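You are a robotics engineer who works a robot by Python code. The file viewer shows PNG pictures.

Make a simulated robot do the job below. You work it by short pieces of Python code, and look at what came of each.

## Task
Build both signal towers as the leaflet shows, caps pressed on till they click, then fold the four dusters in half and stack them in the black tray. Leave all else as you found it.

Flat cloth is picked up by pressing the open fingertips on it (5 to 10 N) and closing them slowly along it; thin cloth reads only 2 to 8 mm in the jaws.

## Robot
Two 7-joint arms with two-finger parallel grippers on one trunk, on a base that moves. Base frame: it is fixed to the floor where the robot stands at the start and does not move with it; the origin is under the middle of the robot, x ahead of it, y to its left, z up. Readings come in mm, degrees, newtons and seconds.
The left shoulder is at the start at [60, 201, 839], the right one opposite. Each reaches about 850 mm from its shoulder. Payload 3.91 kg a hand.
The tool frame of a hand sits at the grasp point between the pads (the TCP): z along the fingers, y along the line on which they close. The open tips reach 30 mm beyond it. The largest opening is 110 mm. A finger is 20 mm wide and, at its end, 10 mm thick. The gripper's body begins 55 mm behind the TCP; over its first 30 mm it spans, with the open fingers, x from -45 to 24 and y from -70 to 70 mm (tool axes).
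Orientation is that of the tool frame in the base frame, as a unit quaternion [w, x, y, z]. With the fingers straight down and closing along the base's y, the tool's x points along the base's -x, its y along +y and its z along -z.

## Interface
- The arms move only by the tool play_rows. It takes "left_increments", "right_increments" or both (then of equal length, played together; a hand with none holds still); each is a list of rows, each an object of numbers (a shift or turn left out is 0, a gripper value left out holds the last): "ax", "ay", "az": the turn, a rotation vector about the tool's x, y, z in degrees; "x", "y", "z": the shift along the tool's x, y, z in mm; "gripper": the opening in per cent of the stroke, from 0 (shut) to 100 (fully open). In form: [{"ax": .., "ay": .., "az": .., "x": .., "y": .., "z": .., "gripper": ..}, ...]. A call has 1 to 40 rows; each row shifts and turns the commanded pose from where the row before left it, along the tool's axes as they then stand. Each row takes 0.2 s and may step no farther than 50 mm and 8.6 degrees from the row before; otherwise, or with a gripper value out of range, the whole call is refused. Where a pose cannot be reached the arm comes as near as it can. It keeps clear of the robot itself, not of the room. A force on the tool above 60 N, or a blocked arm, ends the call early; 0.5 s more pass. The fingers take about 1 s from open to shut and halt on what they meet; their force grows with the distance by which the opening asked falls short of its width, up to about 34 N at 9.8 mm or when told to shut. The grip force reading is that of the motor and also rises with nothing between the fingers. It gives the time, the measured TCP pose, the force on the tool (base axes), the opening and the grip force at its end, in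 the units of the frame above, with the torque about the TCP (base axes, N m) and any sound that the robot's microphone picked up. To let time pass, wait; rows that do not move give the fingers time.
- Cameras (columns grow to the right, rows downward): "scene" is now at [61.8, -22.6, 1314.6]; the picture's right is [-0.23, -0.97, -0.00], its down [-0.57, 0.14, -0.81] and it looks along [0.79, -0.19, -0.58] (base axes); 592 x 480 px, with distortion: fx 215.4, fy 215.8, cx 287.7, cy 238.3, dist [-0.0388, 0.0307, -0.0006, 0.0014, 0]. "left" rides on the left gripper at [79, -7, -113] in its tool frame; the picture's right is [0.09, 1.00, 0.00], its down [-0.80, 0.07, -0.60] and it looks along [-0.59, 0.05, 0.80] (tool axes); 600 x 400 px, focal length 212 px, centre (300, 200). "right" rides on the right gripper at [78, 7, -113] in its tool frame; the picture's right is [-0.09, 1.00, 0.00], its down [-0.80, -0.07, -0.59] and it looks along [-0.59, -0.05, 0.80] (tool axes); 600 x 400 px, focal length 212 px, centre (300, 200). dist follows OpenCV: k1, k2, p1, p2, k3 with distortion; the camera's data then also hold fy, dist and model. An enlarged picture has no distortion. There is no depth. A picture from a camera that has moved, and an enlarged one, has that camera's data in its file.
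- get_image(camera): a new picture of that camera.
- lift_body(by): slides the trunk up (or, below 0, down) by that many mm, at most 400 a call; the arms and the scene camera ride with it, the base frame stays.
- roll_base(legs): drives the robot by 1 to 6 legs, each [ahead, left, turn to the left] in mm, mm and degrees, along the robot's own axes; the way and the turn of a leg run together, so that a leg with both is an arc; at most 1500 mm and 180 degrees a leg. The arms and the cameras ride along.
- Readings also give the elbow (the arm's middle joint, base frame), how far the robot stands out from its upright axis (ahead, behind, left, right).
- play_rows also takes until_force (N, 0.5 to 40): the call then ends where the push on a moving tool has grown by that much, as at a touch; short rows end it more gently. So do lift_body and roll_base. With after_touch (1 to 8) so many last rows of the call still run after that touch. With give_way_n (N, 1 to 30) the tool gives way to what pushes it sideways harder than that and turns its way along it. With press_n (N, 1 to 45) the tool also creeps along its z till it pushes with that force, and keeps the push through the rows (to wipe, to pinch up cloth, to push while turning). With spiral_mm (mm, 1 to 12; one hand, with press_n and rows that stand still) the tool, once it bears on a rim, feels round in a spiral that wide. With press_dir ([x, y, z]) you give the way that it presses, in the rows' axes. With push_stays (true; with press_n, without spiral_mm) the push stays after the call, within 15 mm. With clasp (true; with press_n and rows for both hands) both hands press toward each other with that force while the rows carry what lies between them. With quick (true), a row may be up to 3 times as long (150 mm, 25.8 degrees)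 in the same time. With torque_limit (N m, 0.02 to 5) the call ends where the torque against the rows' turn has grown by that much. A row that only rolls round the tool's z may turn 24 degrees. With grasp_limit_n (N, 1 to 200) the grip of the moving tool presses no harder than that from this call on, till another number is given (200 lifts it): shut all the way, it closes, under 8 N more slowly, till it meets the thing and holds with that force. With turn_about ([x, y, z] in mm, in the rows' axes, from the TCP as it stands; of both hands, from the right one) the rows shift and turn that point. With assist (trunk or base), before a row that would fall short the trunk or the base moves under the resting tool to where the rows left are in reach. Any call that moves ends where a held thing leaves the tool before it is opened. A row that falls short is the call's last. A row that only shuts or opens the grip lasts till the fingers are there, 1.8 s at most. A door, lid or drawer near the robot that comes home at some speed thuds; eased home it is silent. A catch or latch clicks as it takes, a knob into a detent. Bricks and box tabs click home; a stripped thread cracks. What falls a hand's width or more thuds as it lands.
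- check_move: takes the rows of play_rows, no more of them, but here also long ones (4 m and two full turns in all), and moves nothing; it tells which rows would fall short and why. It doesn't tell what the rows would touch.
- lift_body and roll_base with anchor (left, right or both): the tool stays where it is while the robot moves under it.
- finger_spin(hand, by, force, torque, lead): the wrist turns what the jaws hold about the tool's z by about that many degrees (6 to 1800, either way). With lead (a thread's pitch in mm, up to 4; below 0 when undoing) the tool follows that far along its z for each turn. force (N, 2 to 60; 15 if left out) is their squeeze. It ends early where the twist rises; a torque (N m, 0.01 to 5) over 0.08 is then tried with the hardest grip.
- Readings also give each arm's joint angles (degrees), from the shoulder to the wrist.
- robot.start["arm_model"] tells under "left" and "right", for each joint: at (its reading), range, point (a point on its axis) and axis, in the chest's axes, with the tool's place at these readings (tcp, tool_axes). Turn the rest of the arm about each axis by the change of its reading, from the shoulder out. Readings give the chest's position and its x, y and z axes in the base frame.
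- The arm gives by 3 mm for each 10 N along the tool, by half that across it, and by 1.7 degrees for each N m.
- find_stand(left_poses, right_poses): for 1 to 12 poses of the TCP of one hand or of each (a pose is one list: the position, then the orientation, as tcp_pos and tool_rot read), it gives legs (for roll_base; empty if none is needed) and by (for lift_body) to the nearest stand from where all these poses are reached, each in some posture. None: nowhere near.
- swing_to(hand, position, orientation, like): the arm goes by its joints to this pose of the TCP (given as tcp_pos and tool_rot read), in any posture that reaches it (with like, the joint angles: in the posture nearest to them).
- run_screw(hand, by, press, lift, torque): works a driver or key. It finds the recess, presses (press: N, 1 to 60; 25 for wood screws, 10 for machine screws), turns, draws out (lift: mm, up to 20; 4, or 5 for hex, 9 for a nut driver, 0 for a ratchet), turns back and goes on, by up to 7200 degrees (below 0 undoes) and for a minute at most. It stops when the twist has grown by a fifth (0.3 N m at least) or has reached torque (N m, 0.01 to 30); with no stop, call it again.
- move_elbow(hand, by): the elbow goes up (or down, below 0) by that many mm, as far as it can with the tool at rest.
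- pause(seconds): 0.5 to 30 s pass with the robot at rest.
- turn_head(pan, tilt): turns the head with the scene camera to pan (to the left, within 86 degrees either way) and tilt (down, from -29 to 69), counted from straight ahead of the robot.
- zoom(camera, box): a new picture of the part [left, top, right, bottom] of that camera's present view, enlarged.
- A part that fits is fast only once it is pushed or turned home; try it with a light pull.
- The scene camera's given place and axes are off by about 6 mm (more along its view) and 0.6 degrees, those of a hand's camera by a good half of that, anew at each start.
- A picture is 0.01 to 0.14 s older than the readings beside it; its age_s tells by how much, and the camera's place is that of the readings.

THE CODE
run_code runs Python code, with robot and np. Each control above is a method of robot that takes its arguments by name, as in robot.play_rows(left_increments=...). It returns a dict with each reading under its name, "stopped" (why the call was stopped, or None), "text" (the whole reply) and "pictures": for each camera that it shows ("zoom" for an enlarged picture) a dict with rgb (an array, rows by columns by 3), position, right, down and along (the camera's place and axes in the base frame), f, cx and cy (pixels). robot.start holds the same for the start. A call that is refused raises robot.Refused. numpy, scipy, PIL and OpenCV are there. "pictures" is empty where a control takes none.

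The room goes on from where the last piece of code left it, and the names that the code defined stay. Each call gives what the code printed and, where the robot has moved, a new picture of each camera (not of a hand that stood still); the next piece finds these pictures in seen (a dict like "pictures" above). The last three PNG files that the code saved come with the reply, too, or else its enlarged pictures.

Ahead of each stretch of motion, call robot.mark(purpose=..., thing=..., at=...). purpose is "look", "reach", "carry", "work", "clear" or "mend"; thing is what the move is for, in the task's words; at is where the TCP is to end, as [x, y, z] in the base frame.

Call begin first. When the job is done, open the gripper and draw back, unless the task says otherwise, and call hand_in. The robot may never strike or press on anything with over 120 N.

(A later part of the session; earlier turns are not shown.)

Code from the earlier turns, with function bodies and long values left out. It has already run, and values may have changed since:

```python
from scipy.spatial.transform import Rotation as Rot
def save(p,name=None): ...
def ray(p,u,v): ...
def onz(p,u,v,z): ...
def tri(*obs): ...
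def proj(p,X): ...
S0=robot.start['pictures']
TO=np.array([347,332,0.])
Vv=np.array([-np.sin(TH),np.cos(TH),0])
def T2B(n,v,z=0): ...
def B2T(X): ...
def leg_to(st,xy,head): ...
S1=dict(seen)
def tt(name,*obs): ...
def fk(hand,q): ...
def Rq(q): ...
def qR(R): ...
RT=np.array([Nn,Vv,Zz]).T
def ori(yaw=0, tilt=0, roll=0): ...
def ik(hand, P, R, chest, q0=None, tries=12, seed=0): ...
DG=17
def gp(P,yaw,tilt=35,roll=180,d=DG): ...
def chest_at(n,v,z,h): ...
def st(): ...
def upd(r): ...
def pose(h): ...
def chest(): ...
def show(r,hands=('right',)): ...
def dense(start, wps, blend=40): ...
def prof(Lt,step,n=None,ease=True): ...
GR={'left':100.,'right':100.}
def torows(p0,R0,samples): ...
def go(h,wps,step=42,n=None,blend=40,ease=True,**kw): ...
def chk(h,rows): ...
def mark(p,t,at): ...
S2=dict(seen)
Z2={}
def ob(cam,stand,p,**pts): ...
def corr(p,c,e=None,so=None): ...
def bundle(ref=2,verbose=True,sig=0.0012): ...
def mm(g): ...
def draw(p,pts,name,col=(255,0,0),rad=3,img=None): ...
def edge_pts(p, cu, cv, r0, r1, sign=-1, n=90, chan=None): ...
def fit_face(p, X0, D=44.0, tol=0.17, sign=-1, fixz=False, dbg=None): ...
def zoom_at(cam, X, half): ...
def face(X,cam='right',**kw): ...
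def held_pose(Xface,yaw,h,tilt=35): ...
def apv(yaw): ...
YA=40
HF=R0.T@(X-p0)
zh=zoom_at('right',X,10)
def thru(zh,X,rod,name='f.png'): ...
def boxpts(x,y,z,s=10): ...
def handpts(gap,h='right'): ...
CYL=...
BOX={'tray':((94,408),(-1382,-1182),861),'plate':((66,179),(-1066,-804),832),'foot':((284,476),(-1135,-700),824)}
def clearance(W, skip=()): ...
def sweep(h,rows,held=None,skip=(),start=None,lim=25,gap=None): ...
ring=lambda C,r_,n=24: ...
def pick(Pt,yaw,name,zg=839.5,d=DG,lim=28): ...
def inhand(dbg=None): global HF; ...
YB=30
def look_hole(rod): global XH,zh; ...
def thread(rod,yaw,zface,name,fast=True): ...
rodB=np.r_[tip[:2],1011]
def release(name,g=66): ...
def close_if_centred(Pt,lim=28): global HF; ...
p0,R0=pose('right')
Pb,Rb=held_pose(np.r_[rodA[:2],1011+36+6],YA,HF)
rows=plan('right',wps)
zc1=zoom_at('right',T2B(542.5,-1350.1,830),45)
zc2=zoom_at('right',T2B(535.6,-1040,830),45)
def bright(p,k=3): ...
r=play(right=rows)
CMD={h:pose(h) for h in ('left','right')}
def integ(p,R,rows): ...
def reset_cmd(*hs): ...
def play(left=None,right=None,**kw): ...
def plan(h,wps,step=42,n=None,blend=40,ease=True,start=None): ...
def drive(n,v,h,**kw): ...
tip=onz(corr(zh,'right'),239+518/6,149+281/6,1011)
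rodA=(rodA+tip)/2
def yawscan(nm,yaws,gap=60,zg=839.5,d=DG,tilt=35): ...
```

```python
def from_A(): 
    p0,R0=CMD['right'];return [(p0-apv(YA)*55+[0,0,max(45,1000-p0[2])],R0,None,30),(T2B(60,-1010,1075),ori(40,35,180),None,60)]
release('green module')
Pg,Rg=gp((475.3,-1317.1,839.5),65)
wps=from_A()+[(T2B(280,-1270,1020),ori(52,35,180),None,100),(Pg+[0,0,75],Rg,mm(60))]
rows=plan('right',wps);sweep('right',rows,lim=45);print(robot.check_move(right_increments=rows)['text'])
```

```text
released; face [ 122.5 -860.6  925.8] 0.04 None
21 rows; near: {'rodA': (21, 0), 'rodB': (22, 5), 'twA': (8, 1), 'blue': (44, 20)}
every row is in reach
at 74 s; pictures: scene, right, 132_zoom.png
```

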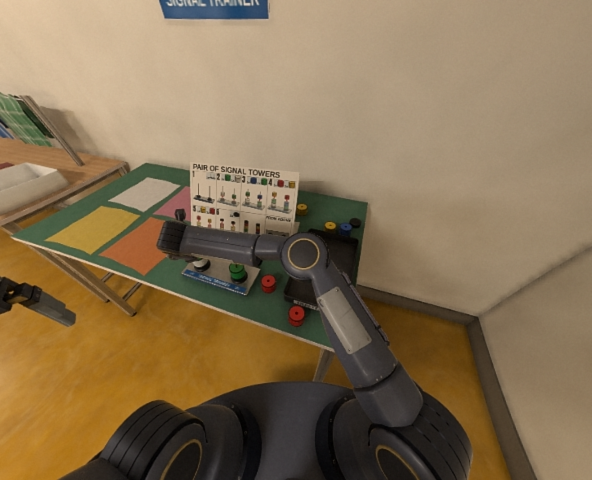

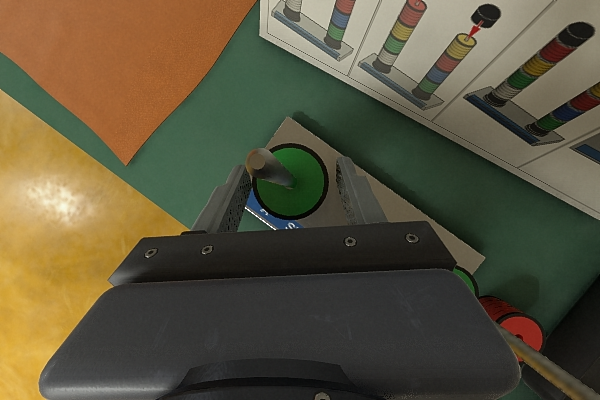

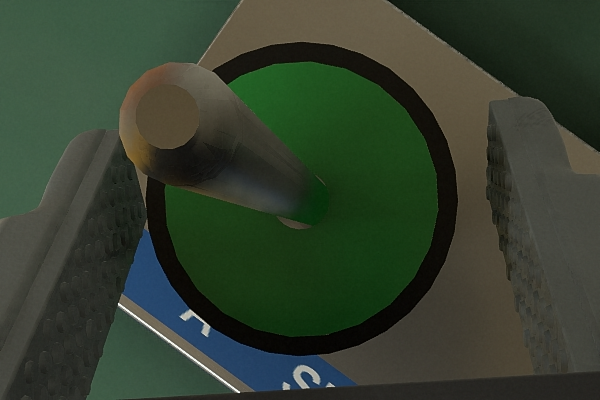

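```python
mark('reach','blue module',Pg)
r=play(right=rows);show(r);print(B2T(Pg))
for nm in ('blue','yel1'):
    X,e,n,z=face(T2B(*CYL[nm][:2],853.6));print(nm,B2T(X),e,n);CYL[nm]=tuple(B2T(X)[:2])+(25,854)
zc1b=zoom_at('right',T2B(541.5,-1349.5,830),45)
draw(bright(corr(zc1b,'right')),ring(T2B(541.5,-1349.5,836),25)+ring(T2B(541.5,-1349.5,818),25),'c1.png',rad=1)
yawscan('blue',[65])
```

```text
t 79.8 stopped None
right T [  471.4 -1325.7   928.2] tilt 34.8 yaw 65.3 F [ 0.8  0.9 -0.8] M [-0.05, 0.06, 0.03] gap 59.7 0.1 q [36.5, 67.3, 78.2, 53.9, 113.3, -69.3, -31.5] elb [  169.9 -1610.9  1046. ]
  > right joints allow a turn about the tool's z of: [210.0, -140.0]
[  471.2 -1325.9   853.4]
blue [  472.8 -1315.8   853.2] 0.041693902428844964 72
yel1 [  459.6 -1253.9   853.1] 0.055695049938389474 72
blue 65 [('yel1', 10), ('tray', 10), ('cap1', 11)] [(44, array([ 40.,  74.,  77.,  58., 108., -63., -31.]))]
at 80 s; pictures: scene, right, c1.png
```

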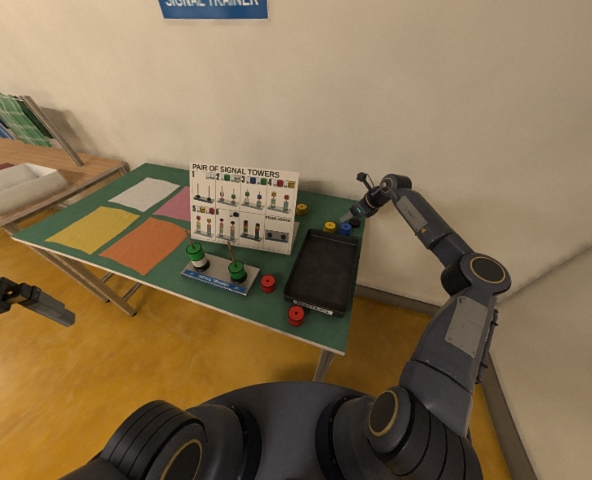

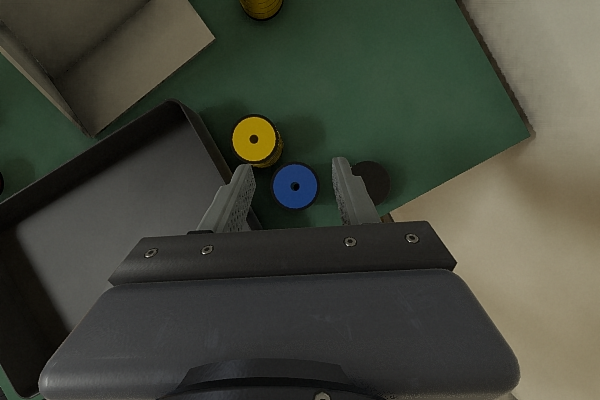

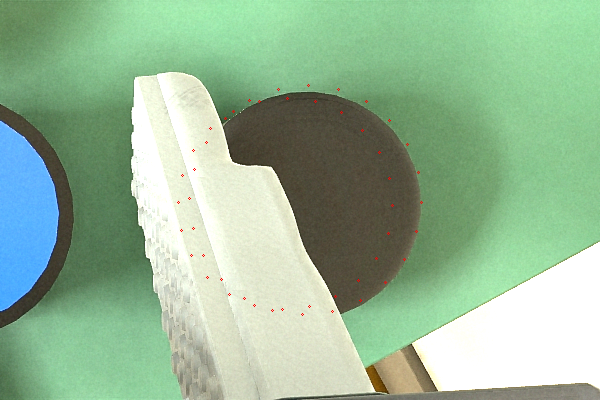

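```python
q=corr(seen['right'],'right');w=[B2T(onz(q,*uv,860)) for uv in ((186,106),(215,155),(255,218))];print(w)
assert max(a[0] for a in w)<412
Pg,Rg=gp((*CYL['blue'][:2],839.5),65)
mark('reach','blue module',Pg)
r=go('right',[(Pg,Rg,None)],step=25);show(r)
close_if_centred(CYL['blue'][:2]);CYL.pop('blue')
def carry_rod(wps,rod,yaw,name):
    Pb,Rb=held_pose(np.r_[rod[:2],1011+36+6],yaw,HF)
    rows=plan('right',wps+[(Pb+[0,0,14],Rb,None,10),(Pb,Rb,None)]);sweep('right',rows,held=HF,lim=40)
    mark('carry',name,Pb);r=play(right=rows);show(r);look_hole(rod)
p0,R0=CMD['right']
carry_rod([(p0+[0,0,85],R0,None,40),(T2B(270,-1250,1050),ori(48,35,180),None,90),(T2B(140,-1080,1072),ori(33,35,180),None,40)],rodB,YB,'blue module to rod B')
```

```text
[array([  417.4, -1194.3,   860. ]), array([  418.9, -1250.6,   860. ]), array([  423.4, -1324.2,   860. ])]
Traceback (most recent call last):
  File "code42", line 3, in <module>
    assert max(a[0] for a in w)<412
           ^^^^^^^^^^^^^^^^^^^^^^^^
AssertionError
at 80 s; pictures: none, as the robot has not moved
```

```python
zt_=robot.zoom(camera='right',box=[130,85,340,225])['pictures']['zoom'];q=corr(zt_,'right')
im=draw(bright(q,2.5),[T2B(408,v,860) for v in range(-1340,-1180,10)],None,rad=2)
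im=draw(q,[T2B(408,v,818) for v in range(-1340,-1180,10)],'f.png',(0,255,255),rad=2,img=im)
```

```text
at 80 s; pictures: f.png
```

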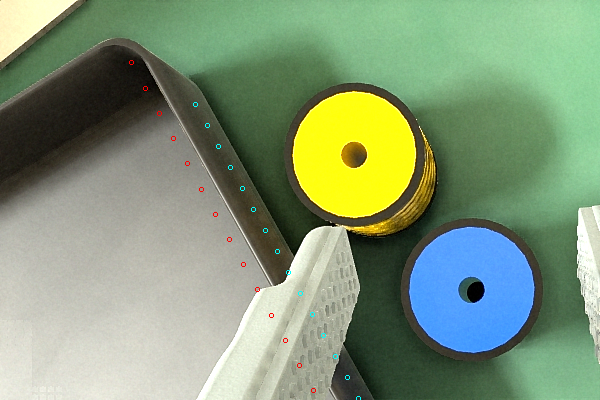

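```python
sb=corr(Z2['back'],'scene')
for z in (845,850,855,860):
    print(z,B2T(onz(q,214,170,z)),B2T(onz(q,275,275,z)),'scene',B2T(onz(sb,300,322,z)),B2T(onz(sb,440,352,z)))
print(B2T(onz(q,236,150,818)),B2T(onz(q,290,250,818)))
```

```text
845 [  410.3 -1229.8   845. ] [  411.1 -1274.9   845. ] scene [  426.1 -1262.9   845. ] [  427.8 -1355.4   845. ]
850 [  411.9 -1232.    850. ] [  412.8 -1276.1   850. ] scene [  420.8 -1263.3   850. ] [  422.5 -1355.1   850. ]
855 [  413.6 -1234.3   855. ] [  414.4 -1277.4   855. ] scene [  415.5 -1263.8   855. ] [  417.2 -1354.8   855. ]
860 [  415.2 -1236.6   860. ] [  416.  -1278.6   860. ] scene [  410.2 -1264.2   860. ] [  411.8 -1354.5   860. ]
[  413.6 -1215.    818. ] [  413.  -1262.2   818. ]
at 80 s; pictures: none, as the robot has not moved
```

```python
BOX['tray']=((94,415),(-1380,-1182),857)
yawscan('blue',[65,70,75])
Pg,Rg=gp((*CYL['blue'][:2],840.5),70)
mark('reach','blue module',Pg)
r=go('right',[(Pg+[0,0,35],Rg,None,0),(Pg,Rg,None)],step=18);show(r)
close_if_centred(CYL['blue'][:2]);CYL.pop('blue')
def carry_rod(wps,rod,yaw,name):
    Pb,Rb=held_pose(np.r_[rod[:2],1011+36+6],yaw,HF)
    rows=plan('right',wps+[(Pb+[0,0,14],Rb,None,10),(Pb,Rb,None)]);sweep('right',rows,held=HF,lim=40)
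    mark('carry',name,Pb);r=play(right=rows);show(r);look_hole(rod)
p0,R0=CMD['right']
carry_rod([(p0+[0,0,95],R0,None,35),(T2B(270,-1250,1050),ori(48,35,180),None,90),(T2B(140,-1080,1072),ori(33,35,180),None,40)],rodB,YB,'blue module to rod B')
```

```text
blue 65 [('tray', 5), ('yel1', 10), ('cap1', 11)] [(44, array([ 40.,  74.,  77.,  58., 108., -63., -31.]))]
blue 70 [('tray', 5), ('cap1', 9), ('yel1', 13)] [(43, array([ 39.,  75.,  79.,  55., 110., -66., -39.]))]
blue 75 [('tray', 6), ('cap1', 7), ('yel1', 16)] [(42, array([ 38.,  76.,  80.,  51., 112., -70., -46.]))]
t 81.8 stopped None
right T [  470.3 -1325.    854.2] tilt 34.8 yaw 70.2 F [ 1.   1.2 -0.9] M [-0.06, 0.09, 0.04] gap 59.7 0.0 q [38.9, 74.1, 76.8, 54.5, 112.3, -65.4, -39.4] elb [  174.2 -1614.1  1004. ]
  > right joints allow a turn about the tool's z of: [220.0, -130.0]
before closing [  472.6 -1316.    853.9] 0.04 in tool [ 7.4 -0.9  5.6]
t 82.8 stopped None
right T [  469.8 -1324.3   854.3] tilt 34.8 yaw 70.4 F [ 1.1  1.4 -1. ] M [-0.07, 0.04, 0.01] gap 49.0 26.9 q [38.8, 74.1, 76.8, 54.6, 112.4, -65.5, -39.2] elb [  174.4 -1613.1  1005. ]
  > right joints allow a turn about the tool's z of: [220.0, -130.0]
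face [  472.2 -1315.9   853.8] 0.04 72 in tool [6.93, -0.63, 5.37]
17 rows; near: {'rodB': (21, 16), 'yel1': (12, 0), 'cap1': (16, 0), 'tray': (12, 0)}
t 87.2 stopped None
right T [  116.5 -1015.2  1052.8] tilt 35.1 yaw 30.0 F [ 0.5  0.5 -0.1] M [-0.09, 0.1, -0.01] gap 49.0 26.4 q [-21.2, 54.7, 58.1, 77.2, 96.8, -82.6, 74.4] elb [   84.7 -1380.   1206. ]
  > right joints allow a turn about the tool's z of: [100.0, -240.0]
face [  123.9 -1009.9  1052.3] 0.04 72 in tool [7.13, -0.87, 5.66]
crop origin 240 148 x6; expected tip [327.7 214. ]
at 87 s; pictures: scene, right, f.png
```

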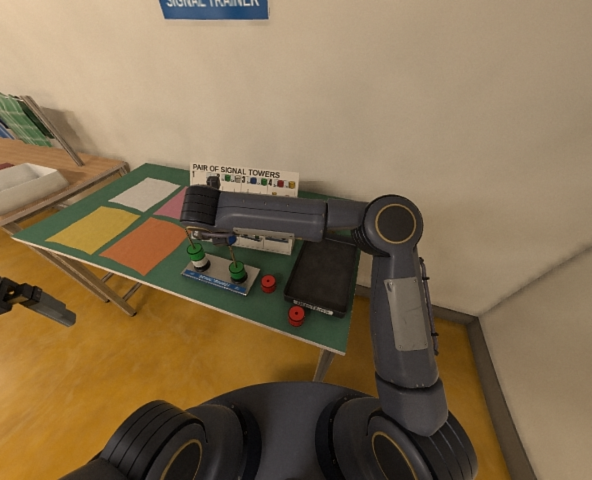

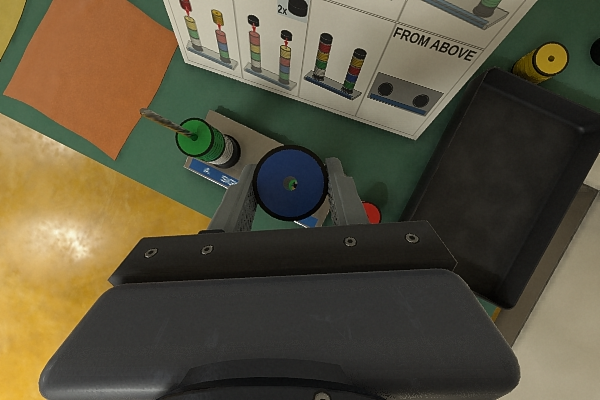

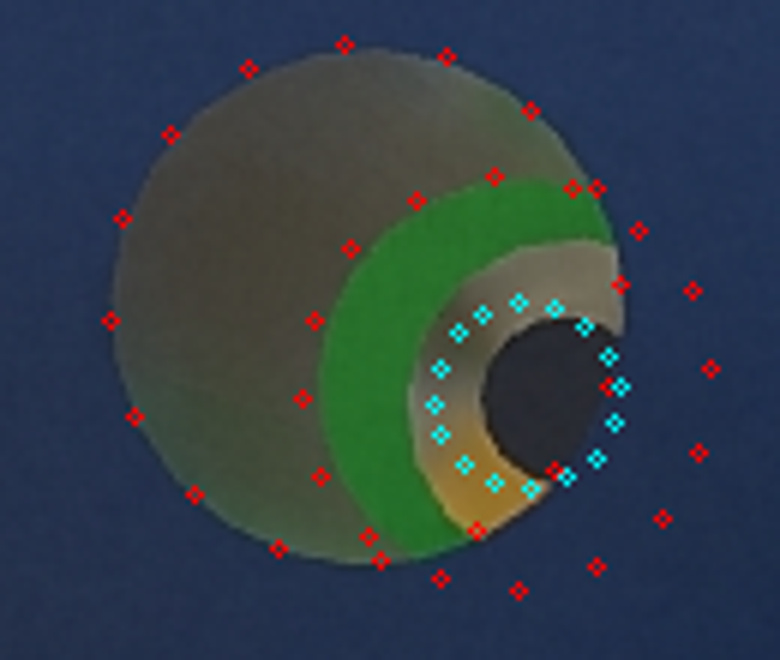

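```python
tip=onz(corr(zh,'right'),240+554/6,148+400/6,1011);print(B2T(tip));rodB=(rodB+tip)/2
zf=thread(rodB,YB,926,'blue module down rod B');CYL['twB']=(124.3,-1010.7,25,926)
yawscan('yel1',[-10,0,10,20,30],zg=841)
```

```text
[  124.1 -1010.6  1011. ]
t 93.5 stopped stopped in row 28 (right hand): the force on the tool changed by as much as was asked; the commanded pose now lies on the row's line, as far along as the tool got
right T [  116.3 -1016.2   926.4] tilt 35.1 yaw 30.0 F [0.8 0.1 0.9] M [-0.01, 0.12, 0.02] gap 49.0 26.2 q [-17.5, 62.4, 51.4, 89.1, 86.8, -72.6, 88.0] elb [  110.4 -1365.1  1165. ]
  > right joints allow a turn about the tool's z of: [80.0, -260.0]
  > stopped in row 28 (right hand): the force on the tool changed by as much as was asked; the commanded pose now lies on the row's line, as far along as the tool got
face at [  123.8 -1010.9   925.9]
yel1 -10 [('tray', 11), ('leaflet', 36), ('cap1', 66)] [(54, array([  8.,  63.,  34.,  65.,  91., -61.,  80.]))]
yel1 0 [('tray', 17), ('leaflet', 45), ('cap1', 62)] [(56, array([ 14.,  62.,  39.,  69.,  88., -57.,  72.]))]
yel1 10 [('tray', 11), ('cap1', 59), ('leaflet', 61)] [(56, array([ 19.,  62.,  45.,  71.,  87., -54.,  61.]))]
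yel1 20 [('tray', 6), ('cap1', 58), ('leaflet', 73)] [(55, array([ 24.,  63.,  50.,  72.,  88., -51.,  48.]))]
yel1 30 [('tray', 1), ('cap1', 59), ('foot', 77)] [(53, array([ 28.,  65.,  56.,  72.,  90., -50.,  33.]))]
at 94 s; pictures: scene, right
```

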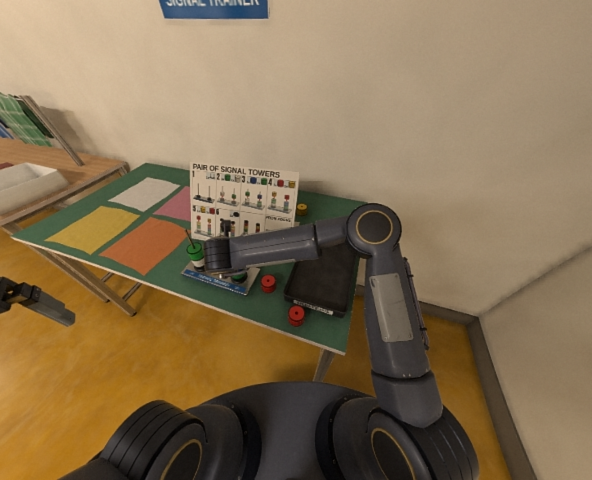

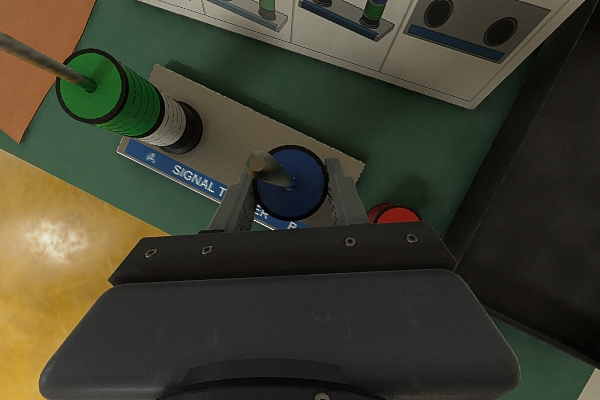

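```python
def from_B():
    p0,R0=CMD['right'];return [(p0-apv(YB)*58-Vv*6+[0,0,42],R0,None,30),(T2B(80,-1160,max(975,p0[2]+30)),ori(28,35,180),None,60)]
def guarded(wps,held=None,ok=(),lim=40,minc=9):
    rows=plan('right',wps)
    import io,contextlib
    b=io.StringIO()
    with contextlib.redirect_stdout(b): sweep('right',rows,held=held,lim=lim)
    s=b.getvalue();print(s.strip());d=eval(s.split('near:')[1])
    assert all(v[0]>=minc for k,v in d.items() if k not in ok),'too near'
    t=robot.check_move(right_increments=rows)['text'];assert t.startswith('every row'),t
    return rows
release('blue module')
Pg,Rg=gp((*CYL['yel1'][:2],840.5),3)
rows=guarded(from_B()+[(T2B(300,-1275,975),ori(12,35,180),None,80),(Pg+[0,0,75],Rg,None,30),(Pg,Rg,None)],ok=('twB','yel1'))
mark('reach','yellow module',Pg);r=play(right=rows);show(r)
close_if_centred(CYL['yel1'][:2]);CYL.pop('yel1')
def carry_rod(wps,rod,yaw,name):
    Pb,Rb=held_pose(np.r_[rod[:2],1011+36+6],yaw,HF)
    rows=guarded(wps+[(Pb+[0,0,14],Rb,None,10),(Pb,Rb,None)],held=HF,minc=8)
    mark('carry',name,Pb);r=play(right=rows);show(r);look_hole(rod)
p0,R0=CMD['right']
carry_rod([(p0+[0,0,95],R0,None,35),(T2B(280,-1260,1040),ori(18,35,180),None,80),(T2B(130,-1080,1074),ori(34,35,180),None,80)],rodA,YA,'yellow module to rod A')
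```

```text
released; face [  123.9 -1011.    925.8] 0.04 None
18 rows; near: {'rodB': (22, 0), 'twB': (6, 1), 'yel1': (7, 17), 'tray': (16, 17)}
t 98.3 stopped None
right T [  449.8 -1254.9   853.4] tilt 35.0 yaw 3.1 F [ 0.1 -0.1  1.7] M [-0.01, 0.16, 0.03] gap 66.0 0.2 q [17.1, 62.9, 45.0, 70.1, 84.1, -58.4, 69.0] elb [  173.6 -1519.7  1101. ]
  > right joints allow a turn about the tool's z of: [100.0, -240.0]
before closing [  461.2 -1254.7   854. ] 0.05 in tool [9.6 0.4 6.1]
t 99.6 stopped None
right T [  450.4 -1255.1   854.1] tilt 34.8 yaw 2.4 F [ 0.  -0.6  1.6] M [0.05, 0.13, 0.05] gap 49.4 26.8 q [16.9, 63.0, 45.0, 69.7, 84.4, -58.9, 68.9] elb [  173.7 -1518.7  1101. ]
  > right joints allow a turn about the tool's z of: [100.0, -240.0]
face [  462.  -1253.4   853.9] 0.06 72 in tool [9.5, -1.15, 6.82]
20 rows; near: {'rodA': (18, 19), 'rodB': (24, 15), 'tray': (18, 0)}
t 104.1 stopped None
right T [ 115.9 -868.1 1053.7] tilt 35.0 yaw 39.9 F [ 0.8  0.6 -0.1] M [-0.09, 0.09, -0.01] gap 49.4 26.7 q [-42.1, 74.7, 53.9, 31.9, 94.9, -80.3, 47.3] elb [   16.6 -1247.8  1147. ]
  > right joints allow a turn about the tool's z of: [120.0, -220.0]
face [ 124.4 -860.  1053.5] 0.04 72 in tool [9.45, -0.7, 6.91]
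crop origin 238 149 x6; expected tip [326.3 220.1]
at 104 s; pictures: scene, right, f.png
```

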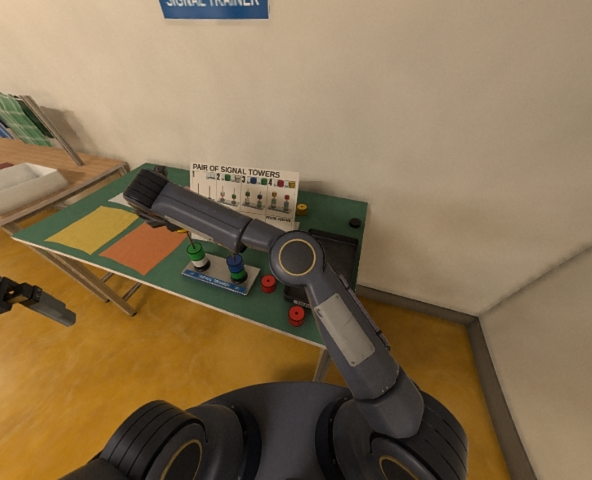

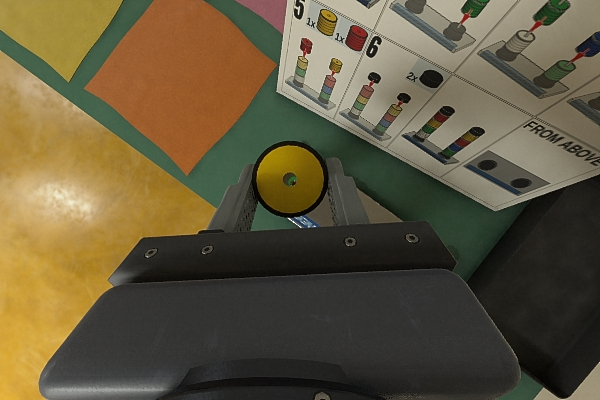

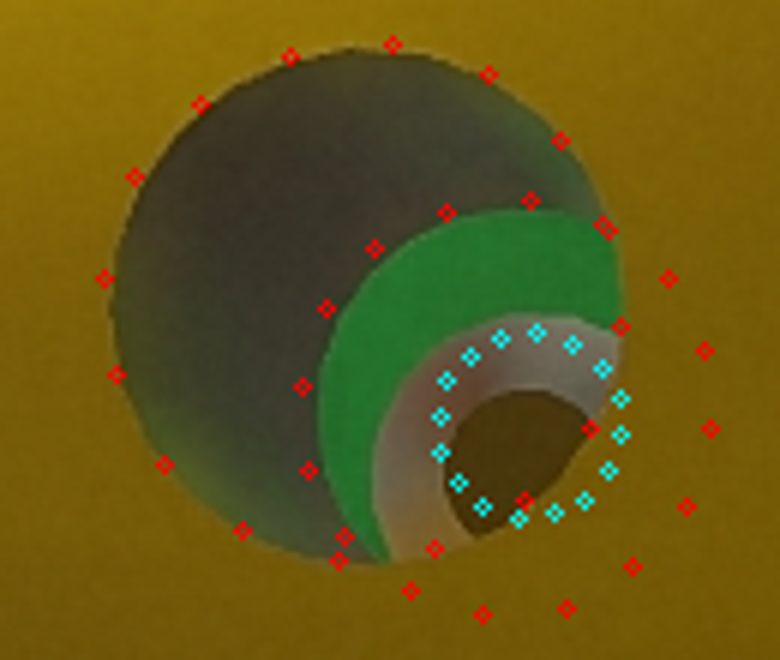

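```python
tip=onz(corr(zh,'right'),238+517/6,149+470/6,1011);print(B2T(tip));rodA=(rodA+tip)/2
zf=thread(rodA,YA,962,'yellow module down rod A');CYL['twA']=(123.1,-860.6,25,962)
CYL['red2']=(130.5,-1118.3,25,854);CYL['red1']=(55.3,-1240.5,25,854)
yawscan('red2',[20,30,45,60,75],gap=64,zg=840.5)
yawscan('red1',[-10,0,15,30,45],gap=62,zg=840.5)
```

```text
[ 123.4 -860.3 1011. ]
t 109.0 stopped stopped in row 21 (right hand): the force on the tool changed by as much as was asked; the commanded pose now lies on the row's line, as far along as the tool got
right T [ 115.1 -867.9  961.9] tilt 34.9 yaw 40.0 F [0.4 0.5 0.7] M [-0.03, 0.08, 0.0] gap 49.4 26.7 q [-35.5, 77.6, 51.1, 46.8, 91.7, -72.0, 58.7] elb [   48.5 -1256.4  1122. ]
  > right joints allow a turn about the tool's z of: [110.0, -230.0]
  > stopped in row 21 (right hand): the force on the tool changed by as much as was asked; the commanded pose now lies on the row's line, as far along as the tool got
face at [ 123.6 -859.8  961.6]
red2 20 [('plate', 8), ('tray', 9), ('twB', 35)] [(42, array([-15.,  53.,  36., 110.,  84., -62., 112.]))]
red2 30 [('plate', 9), ('tray', 9), ('red1', 33)] [(39, array([ -8.,  54.,  41., 113.,  78., -59., 104.]))]
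red2 45 [('tray', 11), ('plate', 12), ('red1', 30)] [(36, array([  0.,  53.,  46., 116.,  75., -52.,  89.]))]
red2 60 [('tray', 16), ('plate', 18), ('red1', 30)] [(36, array([ 10.,  55.,  52., 116.,  76., -46.,  68.]))]
red2 75 [('tray', 17), ('plate', 27), ('red1', 30)] [(38, array([ 19.,  60.,  60., 114.,  84., -44.,  41.]))]
red1 -10 [('tray', 16), ('red2', 75), ('plate', 120)] [(25, array([-32.,  44.,  25., 127., 103., -67., 147.]))]
red1 0 [('tray', 23), ('red2', 76), ('plate', 130)] [(21, array([-27.,  42.,  29., 131.,  96., -65., 143.]))]
red1 15 [('tray', 13), ('red2', 81), ('plate', 131)] [(15, array([-16.,  42.,  38., 137.,  84., -64., 135.]))]
red1 30 [('tray', 5), ('red2', 89), ('plate', 132)] [(11, array([ -3.,  41.,  47., 141.,  75., -61., 123.]))]
red1 45 [('tray', -1), ('red2', 99), ('plate', 138)] [(8, array([ 11.,  41.,  54., 144.,  68., -55., 106.]))]
at 109 s; pictures: scene, right
```

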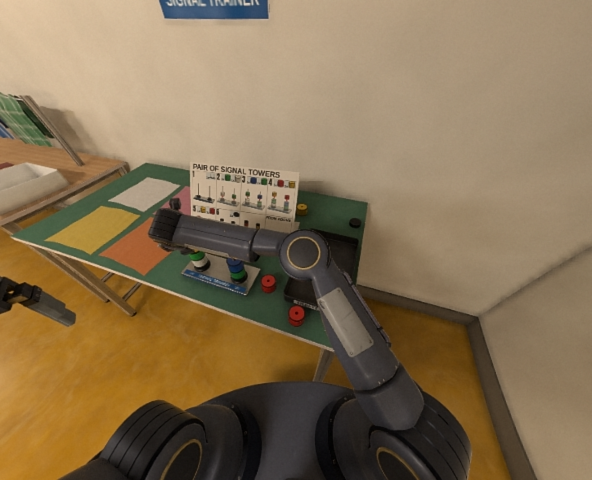

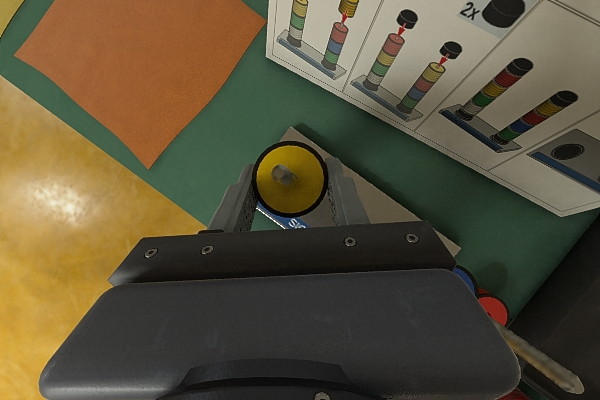

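```python
release('yellow module')
Pg,Rg=gp((*CYL['red2'][:2],840.5),58)
rows=guarded(from_A()+[(Pg+[0,0,150]-Vv*12,Rg,mm(63),60),(Pg,Rg,None)],ok=('twA','red2'))
mark('reach','red module',Pg);r=play(right=rows);show(r)
close_if_centred(CYL['red2'][:2]);CYL.pop('red2')
p0,R0=CMD['right']
carry_rod([(np.r_[p0[:2],1085]+Vv*12,ori(40,35,180),None,55)],rodB,YB,'red module to rod B')
```

```text
released; face [ 123.4 -859.8  961.8] 0.04 None
15 rows; near: {'rodA': (25, 0), 'rodB': (24, 5), 'twA': (8, 1), 'red1': (31, 14), 'red2': (5, 13), 'tray': (16, 14), 'plate': (18, 14)}
t 113.2 stopped None
right T [  124.4 -1127.4   853.7] tilt 35.1 yaw 58.1 F [ 0.7  0.7 -0.3] M [-0.06, 0.08, 0.01] gap 63.3 0.0 q [10.9, 57.7, 55.2, 116.7, 73.7, -50.3, 70.9] elb [  158.9 -1501.3  1139. ]
  > right joints allow a turn about the tool's z of: [130.0, -250.0]
before closing [  129.2 -1117.9   854. ] 0.06 in tool [ 8.8 -1.1  5.9]
t 114.4 stopped None
right T [  124.9 -1127.2   854.2] tilt 34.8 yaw 58.2 F [ 0.9  0.8 -0.4] M [-0.06, 0.11, 0.03] gap 49.4 26.2 q [10.9, 57.6, 55.3, 116.5, 74.3, -50.3, 70.4] elb [  157.9 -1501.   1140. ]
  > right joints allow a turn about the tool's z of: [130.0, -250.0]
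face [  130.2 -1118.1   854. ] 0.06 72 in tool [8.52, -0.38, 6.15]
11 rows; near: {'rodB': (22, 10), 'red1': (34, 0), 'tray': (20, 0), 'plate': (23, 0)}
t 117.0 stopped None
right T [  115.3 -1016.1  1053.5] tilt 34.9 yaw 29.5 F [0.7 0.3 0.1] M [-0.07, 0.12, 0.01] gap 49.4 25.8 q [-22.3, 53.7, 56.2, 76.9, 98.4, -82.1, 74.5] elb [   79.6 -1379.6  1211. ]
  > right joints allow a turn about the tool's z of: [100.0, -240.0]
face [  124.1 -1010.1  1053.2] 0.04 72 in tool [8.54, -0.75, 6.27]
crop origin 239 149 x6; expected tip [326.9 218.1]
at 117 s; pictures: scene, right, f.png
```

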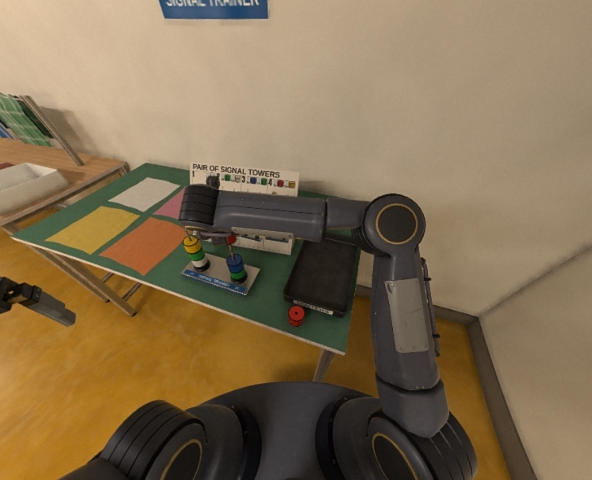

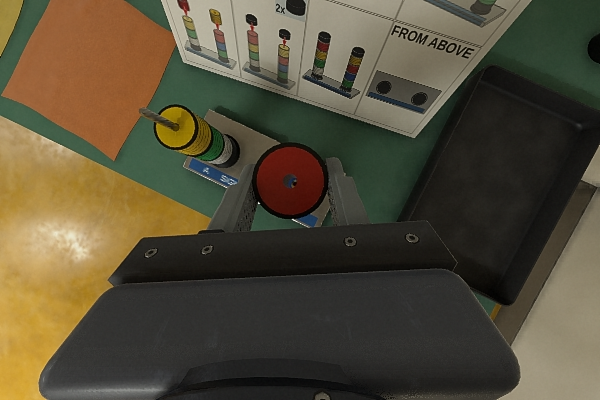

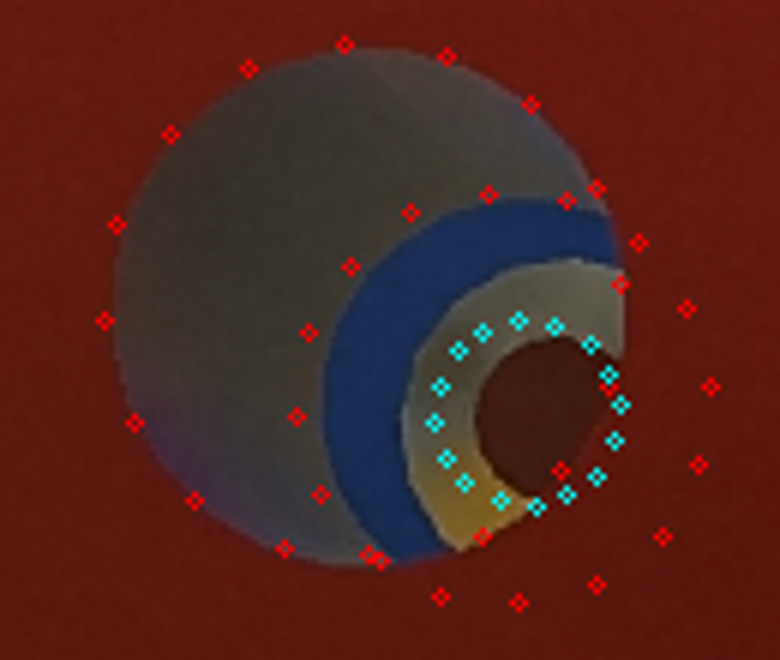

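```python
zf=thread(rodB,YB,962,'red module down rod B');CYL['twB']=(124.3,-1010.7,25,962)
assert abs(zf-962)<2
release('red module')
Pg,Rg=gp((*CYL['red1'][:2],840.5),2)
p0,R0=CMD['right']
rows=guarded([(p0-apv(YB)*58-Vv*8+[0,0,35],R0,None,30),(T2B(52,-1170,985),ori(12,35,180),None,50),(Pg+[0,0,75],Rg,None,30),(Pg,Rg,None)],ok=('twB','red1'))
mark('reach','red module',Pg);r=play(right=rows);show(r)
close_if_centred(CYL['red1'][:2]);CYL.pop('red1')
p0,R0=CMD['right']
carry_rod([(p0+[0,0,90],R0,None,40),(T2B(65,-1110,1074),ori(22,35,180),None,60)],rodA,YA,'red module to rod A')
```

```text
t 121.8 stopped stopped in row 21 (right hand): the force on the tool changed by as much as was asked; the commanded pose now lies on the row's line, as far along as the tool got
right T [  115.  -1015.8   962.2] tilt 34.9 yaw 29.5 F [ 0.6 -0.6  1. ] M [-0.02, 0.11, -0.02] gap 49.4 26.1 q [-19.2, 59.2, 52.1, 86.4, 91.3, -74.5, 84.6] elb [   99.7 -1370.5  1184. ]
  > right joints allow a turn about the tool's z of: [80.0, -250.0]
  > stopped in row 21 (right hand): the force on the tool changed by as much as was asked; the commanded pose now lies on the row's line, as far along as the tool got
face at [  123.8 -1009.9   961.9]
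released; face [  123.9 -1009.9   961.8] 0.04 None
11 rows; near: {'rodB': (26, 0), 'twB': (7, 1), 'red1': (8, 10), 'tray': (22, 10)}
t 125.8 stopped None
right T [   46.5 -1240.8   853.7] tilt 35.2 yaw 2.3 F [-0.1 -0.6  1.4] M [0.04, 0.12, 0.05] gap 66.3 0.1 q [-12.9, 49.8, 45.8, 132.1, 89.2, -78.3, 142.9] elb [   97.3 -1425.8  1213. ]
  > right joints allow a turn about the tool's z of: [30.0, -310.0]
before closing [   55.9 -1239.9   853.8] 0.06 in tool [ 7.7 -0.6  5.3]
t 127.0 stopped None
right T [   46.1 -1241.    854.3] tilt 35.1 yaw 2.2 F [ 0.1 -0.7  1.4] M [0.06, 0.14, 0.06] gap 49.4 26.4 q [-13.0, 49.7, 45.9, 132.0, 89.6, -78.4, 142.6] elb [   97.3 -1425.8  1214. ]
  > right joints allow a turn about the tool's z of: [30.0, -310.0]
face [   55.9 -1239.6   854.3] 0.05 72 in tool [8.06, -1.07, 5.7]
15 rows; near: {'rodA': (20, 13), 'rodB': (25, 10), 'tray': (13, 0)}
t 131.2 stopped None
right T [ 116.5 -868.8 1053.5] tilt 35.0 yaw 40.1 F [ 0.5  0.3 -0.4] M [-0.05, 0.08, 0.01] gap 49.4 25.7 q [-41.7, 74.5, 53.9, 32.6, 95.0, -80.0, 47.5] elb [   18.3 -1249.3  1148. ]
  > right joints allow a turn about the tool's z of: [120.0, -220.0]
face [ 123.5 -862.  1053.2] 0.04 72 in tool [7.8, -0.63, 5.81]
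crop origin 240 148 x6; expected tip [328.  215.7]
at 131 s; pictures: scene, right, f.png
```

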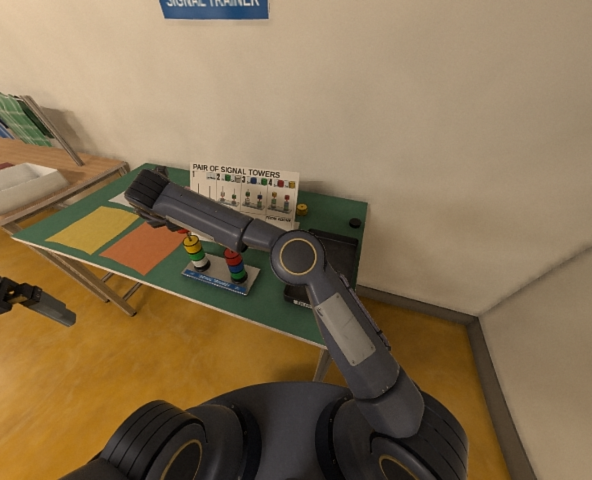

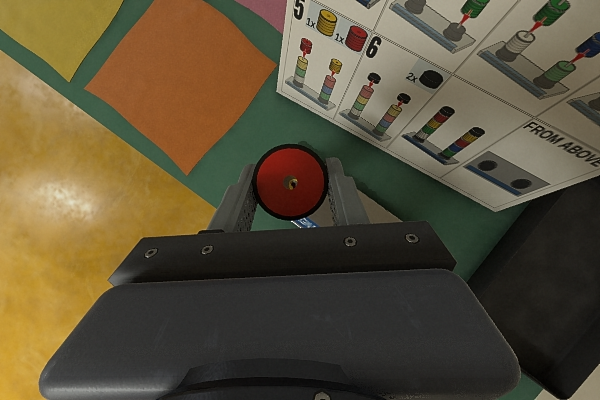

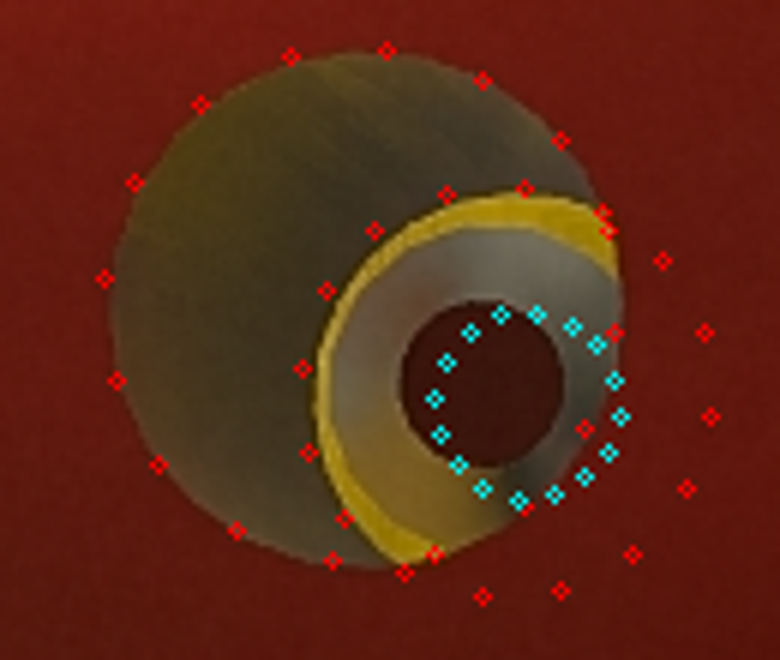

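```python
tip=onz(corr(zh,'right'),240+472/6,148+384/6,1011);print(B2T(tip));rodA=(rodA+tip)/2
zf=thread(rodA,YA,998,'red module down rod A');CYL['twA']=(123.2,-860.6,25,998)
def inrobot(X,stt):
    x,y,h=stt;h=np.radians(h);d=np.array(X[:2])-[x,y];return np.array([d[0]*np.cos(h)+d[1]*np.sin(h),-d[0]*np.sin(h)+d[1]*np.cos(h)])
s2=[425.9,-1028.7,36.8];s1=[220.0,-734.5,14.8];s0=[-.5,-3.9,-.1]
print('chest',[inrobot(onz(corr(S2['scene'],'scene'),u,v,810),s2) for u,v in ((185,409),(230,391),(290,381),(340,386),(380,398))])
for z in (150,250,350):
    print(z,[inrobot(onz(corr(S1['right'],'right'),u,v,z),s1) for u,v in ((304,2),(322,27),(345,30),(405,22),(430,5))],[inrobot(onz(corr(S0['right'],'right'),u,v,z),s0) for u,v in ((308,5),(330,27),(430,14),(450,2))])
print('leg foot',B2T(onz(corr(S2['right'],'right'),324,46,0)),B2T(onz(corr(S0['right'],'right'),184,163,0)))
```

```text
[ 123.2 -860.6 1011. ]
t 134.7 stopped stopped in row 14 (right hand): the force on the tool changed by as much as was asked; the commanded pose now lies on the row's line, as far along as the tool got
right T [ 116.1 -867.1  997.9] tilt 35.1 yaw 40.3 F [0.7 0.7 0.7] M [-0.04, 0.09, -0.01] gap 49.4 26.3 q [-37.4, 76.1, 52.4, 42.2, 93.2, -74.9, 54.6] elb [   39.5 -1255.   1133. ]
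  > right joints allow a turn about the tool's z of: [110.0, -220.0]
  > stopped in row 14 (right hand): the force on the tool changed by as much as was asked; the commanded pose now lies on the row's line, as far along as the tool got
face at [ 123.2 -860.3  997.6]
chest [array([134.9, 244.4]), array([165.5, 142.3]), array([180.9,  -8.3]), array([ 164.9, -133.3]), array([ 136.9, -224.9])]
150 [array([ 145.4, -235.8]), array([ 225. , -169.6]), array([242.3, -77.6]), array([238. , 158.1]), array([195.4, 243. ])] [array([ 174.3, -221.7]), array([ 236.7, -149.4]), array([230.4, 185. ]), array([205.4, 242. ])]
250 [array([ 157.1, -238.4]), array([ 229.3, -178.3]), array([245.1, -94.7]), array([241.2, 119.4]), array([202.5, 196.6])] [array([ 185. , -225.5]), array([ 240.7, -160.9]), array([235.1, 138. ]), array([212.7, 188.9])]
350 [array([ 168.7, -241. ]), array([ 233.7, -186.9]), array([ 247.9, -111.8]), array([244.4,  80.8]), array([209.6, 150.1])] [array([ 195.7, -229.3]), array([ 244.7, -172.4]), array([239.8,  91. ]), array([220.1, 135.9])]
leg foot [   50.4 -1364.4     0. ] [   64.5 -1357.3     0. ]
at 135 s; pictures: scene, right
```

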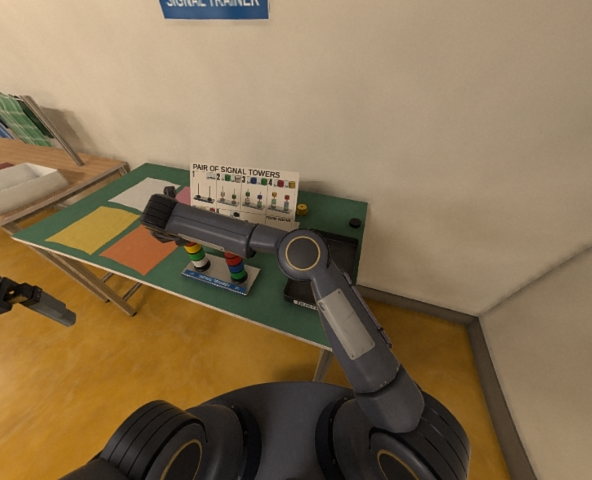

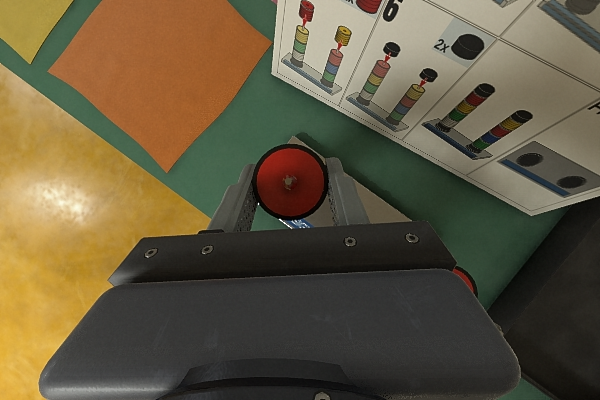

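```python
def armclear(q,c):
    pts=[B2T(c[0]+c[1]@p) for p in fk('right',q)[2]]
    W=np.linspace(pts[3],pts[5],20);return round(clearance(W)['leaflet']),pts[3],pts[5]
c=chest_at(-247,-1160,989,25)
for nm,P,yaw,tilt in [('yel2',(543.4,-1105.5,840.5),60,35),('yel2',(543.4,-1105.5,840.5),70,35),('yel2up',(535,-1140,930),65,35),('cap2',(535,-1040.5,833),75,45),('cap2',(535,-1040.5,833),85,45),('cap2',(535,-1040.5,833),75,35),('cap2up',(530,-1080,900),75,45),('cap1',(541,-1349,833),20,35),('B',(124,-1010,1030),30,35),('B',(124,-1010,1003),30,45),('A',(124,-860,1003),30,35)]:
    Pp,R=gp(P,yaw,tilt);o=ik('right',Pp,R,c,q0=[23,67,49,52,97,-51,31],tries=1)
    cl=clearance((Pp+handpts(62)@R.T-TO)@RT,(nm[:4],))
    print(nm,yaw,tilt,[(k,round(x)) for k,x in sorted(cl.items(),key=lambda a:a[1])[:3]],[(round(m),q.round(),armclear(q,c)) for m,q in o])
```

```text
yel2 60 35 [('cap2', 11), ('foot', 30), ('tray', 52)] [(42, array([ 35.,  76.,  77.,  46., 106., -63., -30.]), (119, array([  221.2, -1389. ,  1001.9]), array([  479.8, -1215.8,  1022.4])))]
yel2 70 35 [('cap2', 18), ('foot', 28), ('tray', 63)] [(35, array([ 32.,  78.,  80.,  37., 109., -69., -46.]), (134, array([  224.9, -1370. ,   994.8]), array([  499.9, -1225.1,  1022.4])))]
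yel2up 65 35 [('leaflet', 47), ('foot', 92), ('cap2', 97)] [(41, array([ 35.,  69.,  82.,  43., 111., -74., -37.]), (144, array([  214. , -1401.2,  1043.6]), array([  481.2, -1255.4,  1111.9])))]
cap2 75 45 [('yel2', -2), ('foot', 16), ('tray', 59)] [(35, array([ 30.,  83.,  84.,  37., 112., -63., -51.]), (113, array([  226.8, -1350.9,   968.2]), array([  494.4, -1192.1,   990. ])))]
cap2 85 45 [('yel2', -2), ('foot', 17), ('tray', 73)] [(17, array([ 22.,  85.,  90.,  19., 113., -75., -70.]), (112, array([  228.4, -1303. ,   972.9]), array([  521.3, -1196.9,   990. ])))]
cap2 75 35 [('yel2', 8), ('foot', 18), ('leaflet', 50)] [(26, array([ 23.,  82.,  81.,  28., 108., -71., -50.]), (85, array([  229.1, -1312.6,   990.8]), array([  502. , -1163.5,  1014.9])))]
cap2up 75 45 [('yel2', 30), ('leaflet', 45), ('foot', 62)] [(39, array([ 34.,  77.,  87.,  41., 113., -69., -49.]), (128, array([  222.5, -1382.8,  1000. ]), array([  489.4, -1231.6,  1057. ])))]
cap1 20 35 [('tray', 21), ('yel2', 170), ('foot', 172)] [(51, array([ 58.,  55.,  55.,  69., 113., -40.,   6.]), (265, array([  145.2, -1514. ,  1094.1]), array([  421.4, -1392.6,  1014.9])))]
B 30 35 [('rodB', 26), ('twB', 52), ('twA', 86)] [(37, array([  7.,  21.,  65., 115., 115., -67.,  79.]), (414, array([   52.5, -1375.4,  1280.7]), array([   13.8, -1073.6,  1211.9])))]
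B 30 45 [('twB', 25), ('rodB', 26), ('twA', 81)] [(27, array([ -4.,  18.,  52., 125., 101., -57.,  95.]), (414, array([   29.3, -1367.2,  1293.9]), array([  -11.9, -1088.4,  1160. ])))]
A 30 35 [('twA', 6), ('rodA', 27), ('rodB', 65)] [(44, array([-23.,  44.,  44.,  91., 106., -71.,  83.]), (382, array([   85.7, -1220.4,  1248.4]), array([  13.8, -923.6, 1184.9])))]
at 135 s; pictures: none, as the robot has not moved
```

```python
release('red module')
Pm=T2B(240,-1420,1050)
rows=guarded(from_A()+[(Pm,ori(52,35,180),None)],ok=('twA',))
mark('reach','yellow module behind the leaflet',Pm);r=play(right=rows);show(r)
l1=leg_to(st(),T2B(-328,-1198),40)
mark('reach','yellow module behind the leaflet',T2B(275,-1220,1050))
r=upd(robot.roll_base(legs=[l1,[88,0,0]]));reset_cmd();show(r,('left','right'));print(l1,B2T(r['chest position']),r['robot x, y, heading'])
```

```text
released; face [ 123.2 -860.3  997.9] 0.04 None
18 rows; near: {'rodA': (29, 1), 'rodB': (31, 4), 'twA': (8, 1)}
t 140.0 stopped None
right T [  238.7 -1420.3  1050. ] tilt 35.0 yaw 51.9 F [ 0.6  0.6 -0.4] M [-0.04, 0.05, 0.0] gap 66.3 0.1 q [79.8, 45.8, 114.5, 107.3, 119.3, -72.0, 6.4] elb [    8.8 -1767.5  1128. ]
  > right joints allow a turn about the tool's z of: [200.0, -190.0]
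t 145.1 stopped stopped in leg 2: the robot was blocked (the scanner: something stands in the base's way); the commanded pose is now the measured one
left T [-257.5 -726.1 1139.1] tilt 0.3 yaw -6.4 F [ 0.2  0.3 -0.1] M [-0.03, 0.03, 0.0] gap 110.0 0.1 q [-19.9, -30.6, -19.9, 97.7, -31.8, 109.1, 21.9] elb [-504.2 -888.8 1241. ]
right T [  253.9 -1225.9  1049.6] tilt 35.0 yaw 55.1 F [ 0.4  0.7 -0.5] M [-0.05, 0.03, -0.01] gap 66.3 0.1 q [79.6, 45.8, 114.4, 107.3, 119.2, -71.9, 6.6] elb [   43.2 -1585.2  1128. ]
  > stops so far: 1
  > stopped in leg 2: the robot was blocked (the scanner: something stands in the base's way); the commanded pose is now the measured one
[6.6186556086877895, 146.27209340899262, 3.200000000000003] [ -262.3 -1169.1   987.9] [394.9, -864.2, 39.8]
at 145 s; pictures: scene, right, left, 216_zoom.png
```

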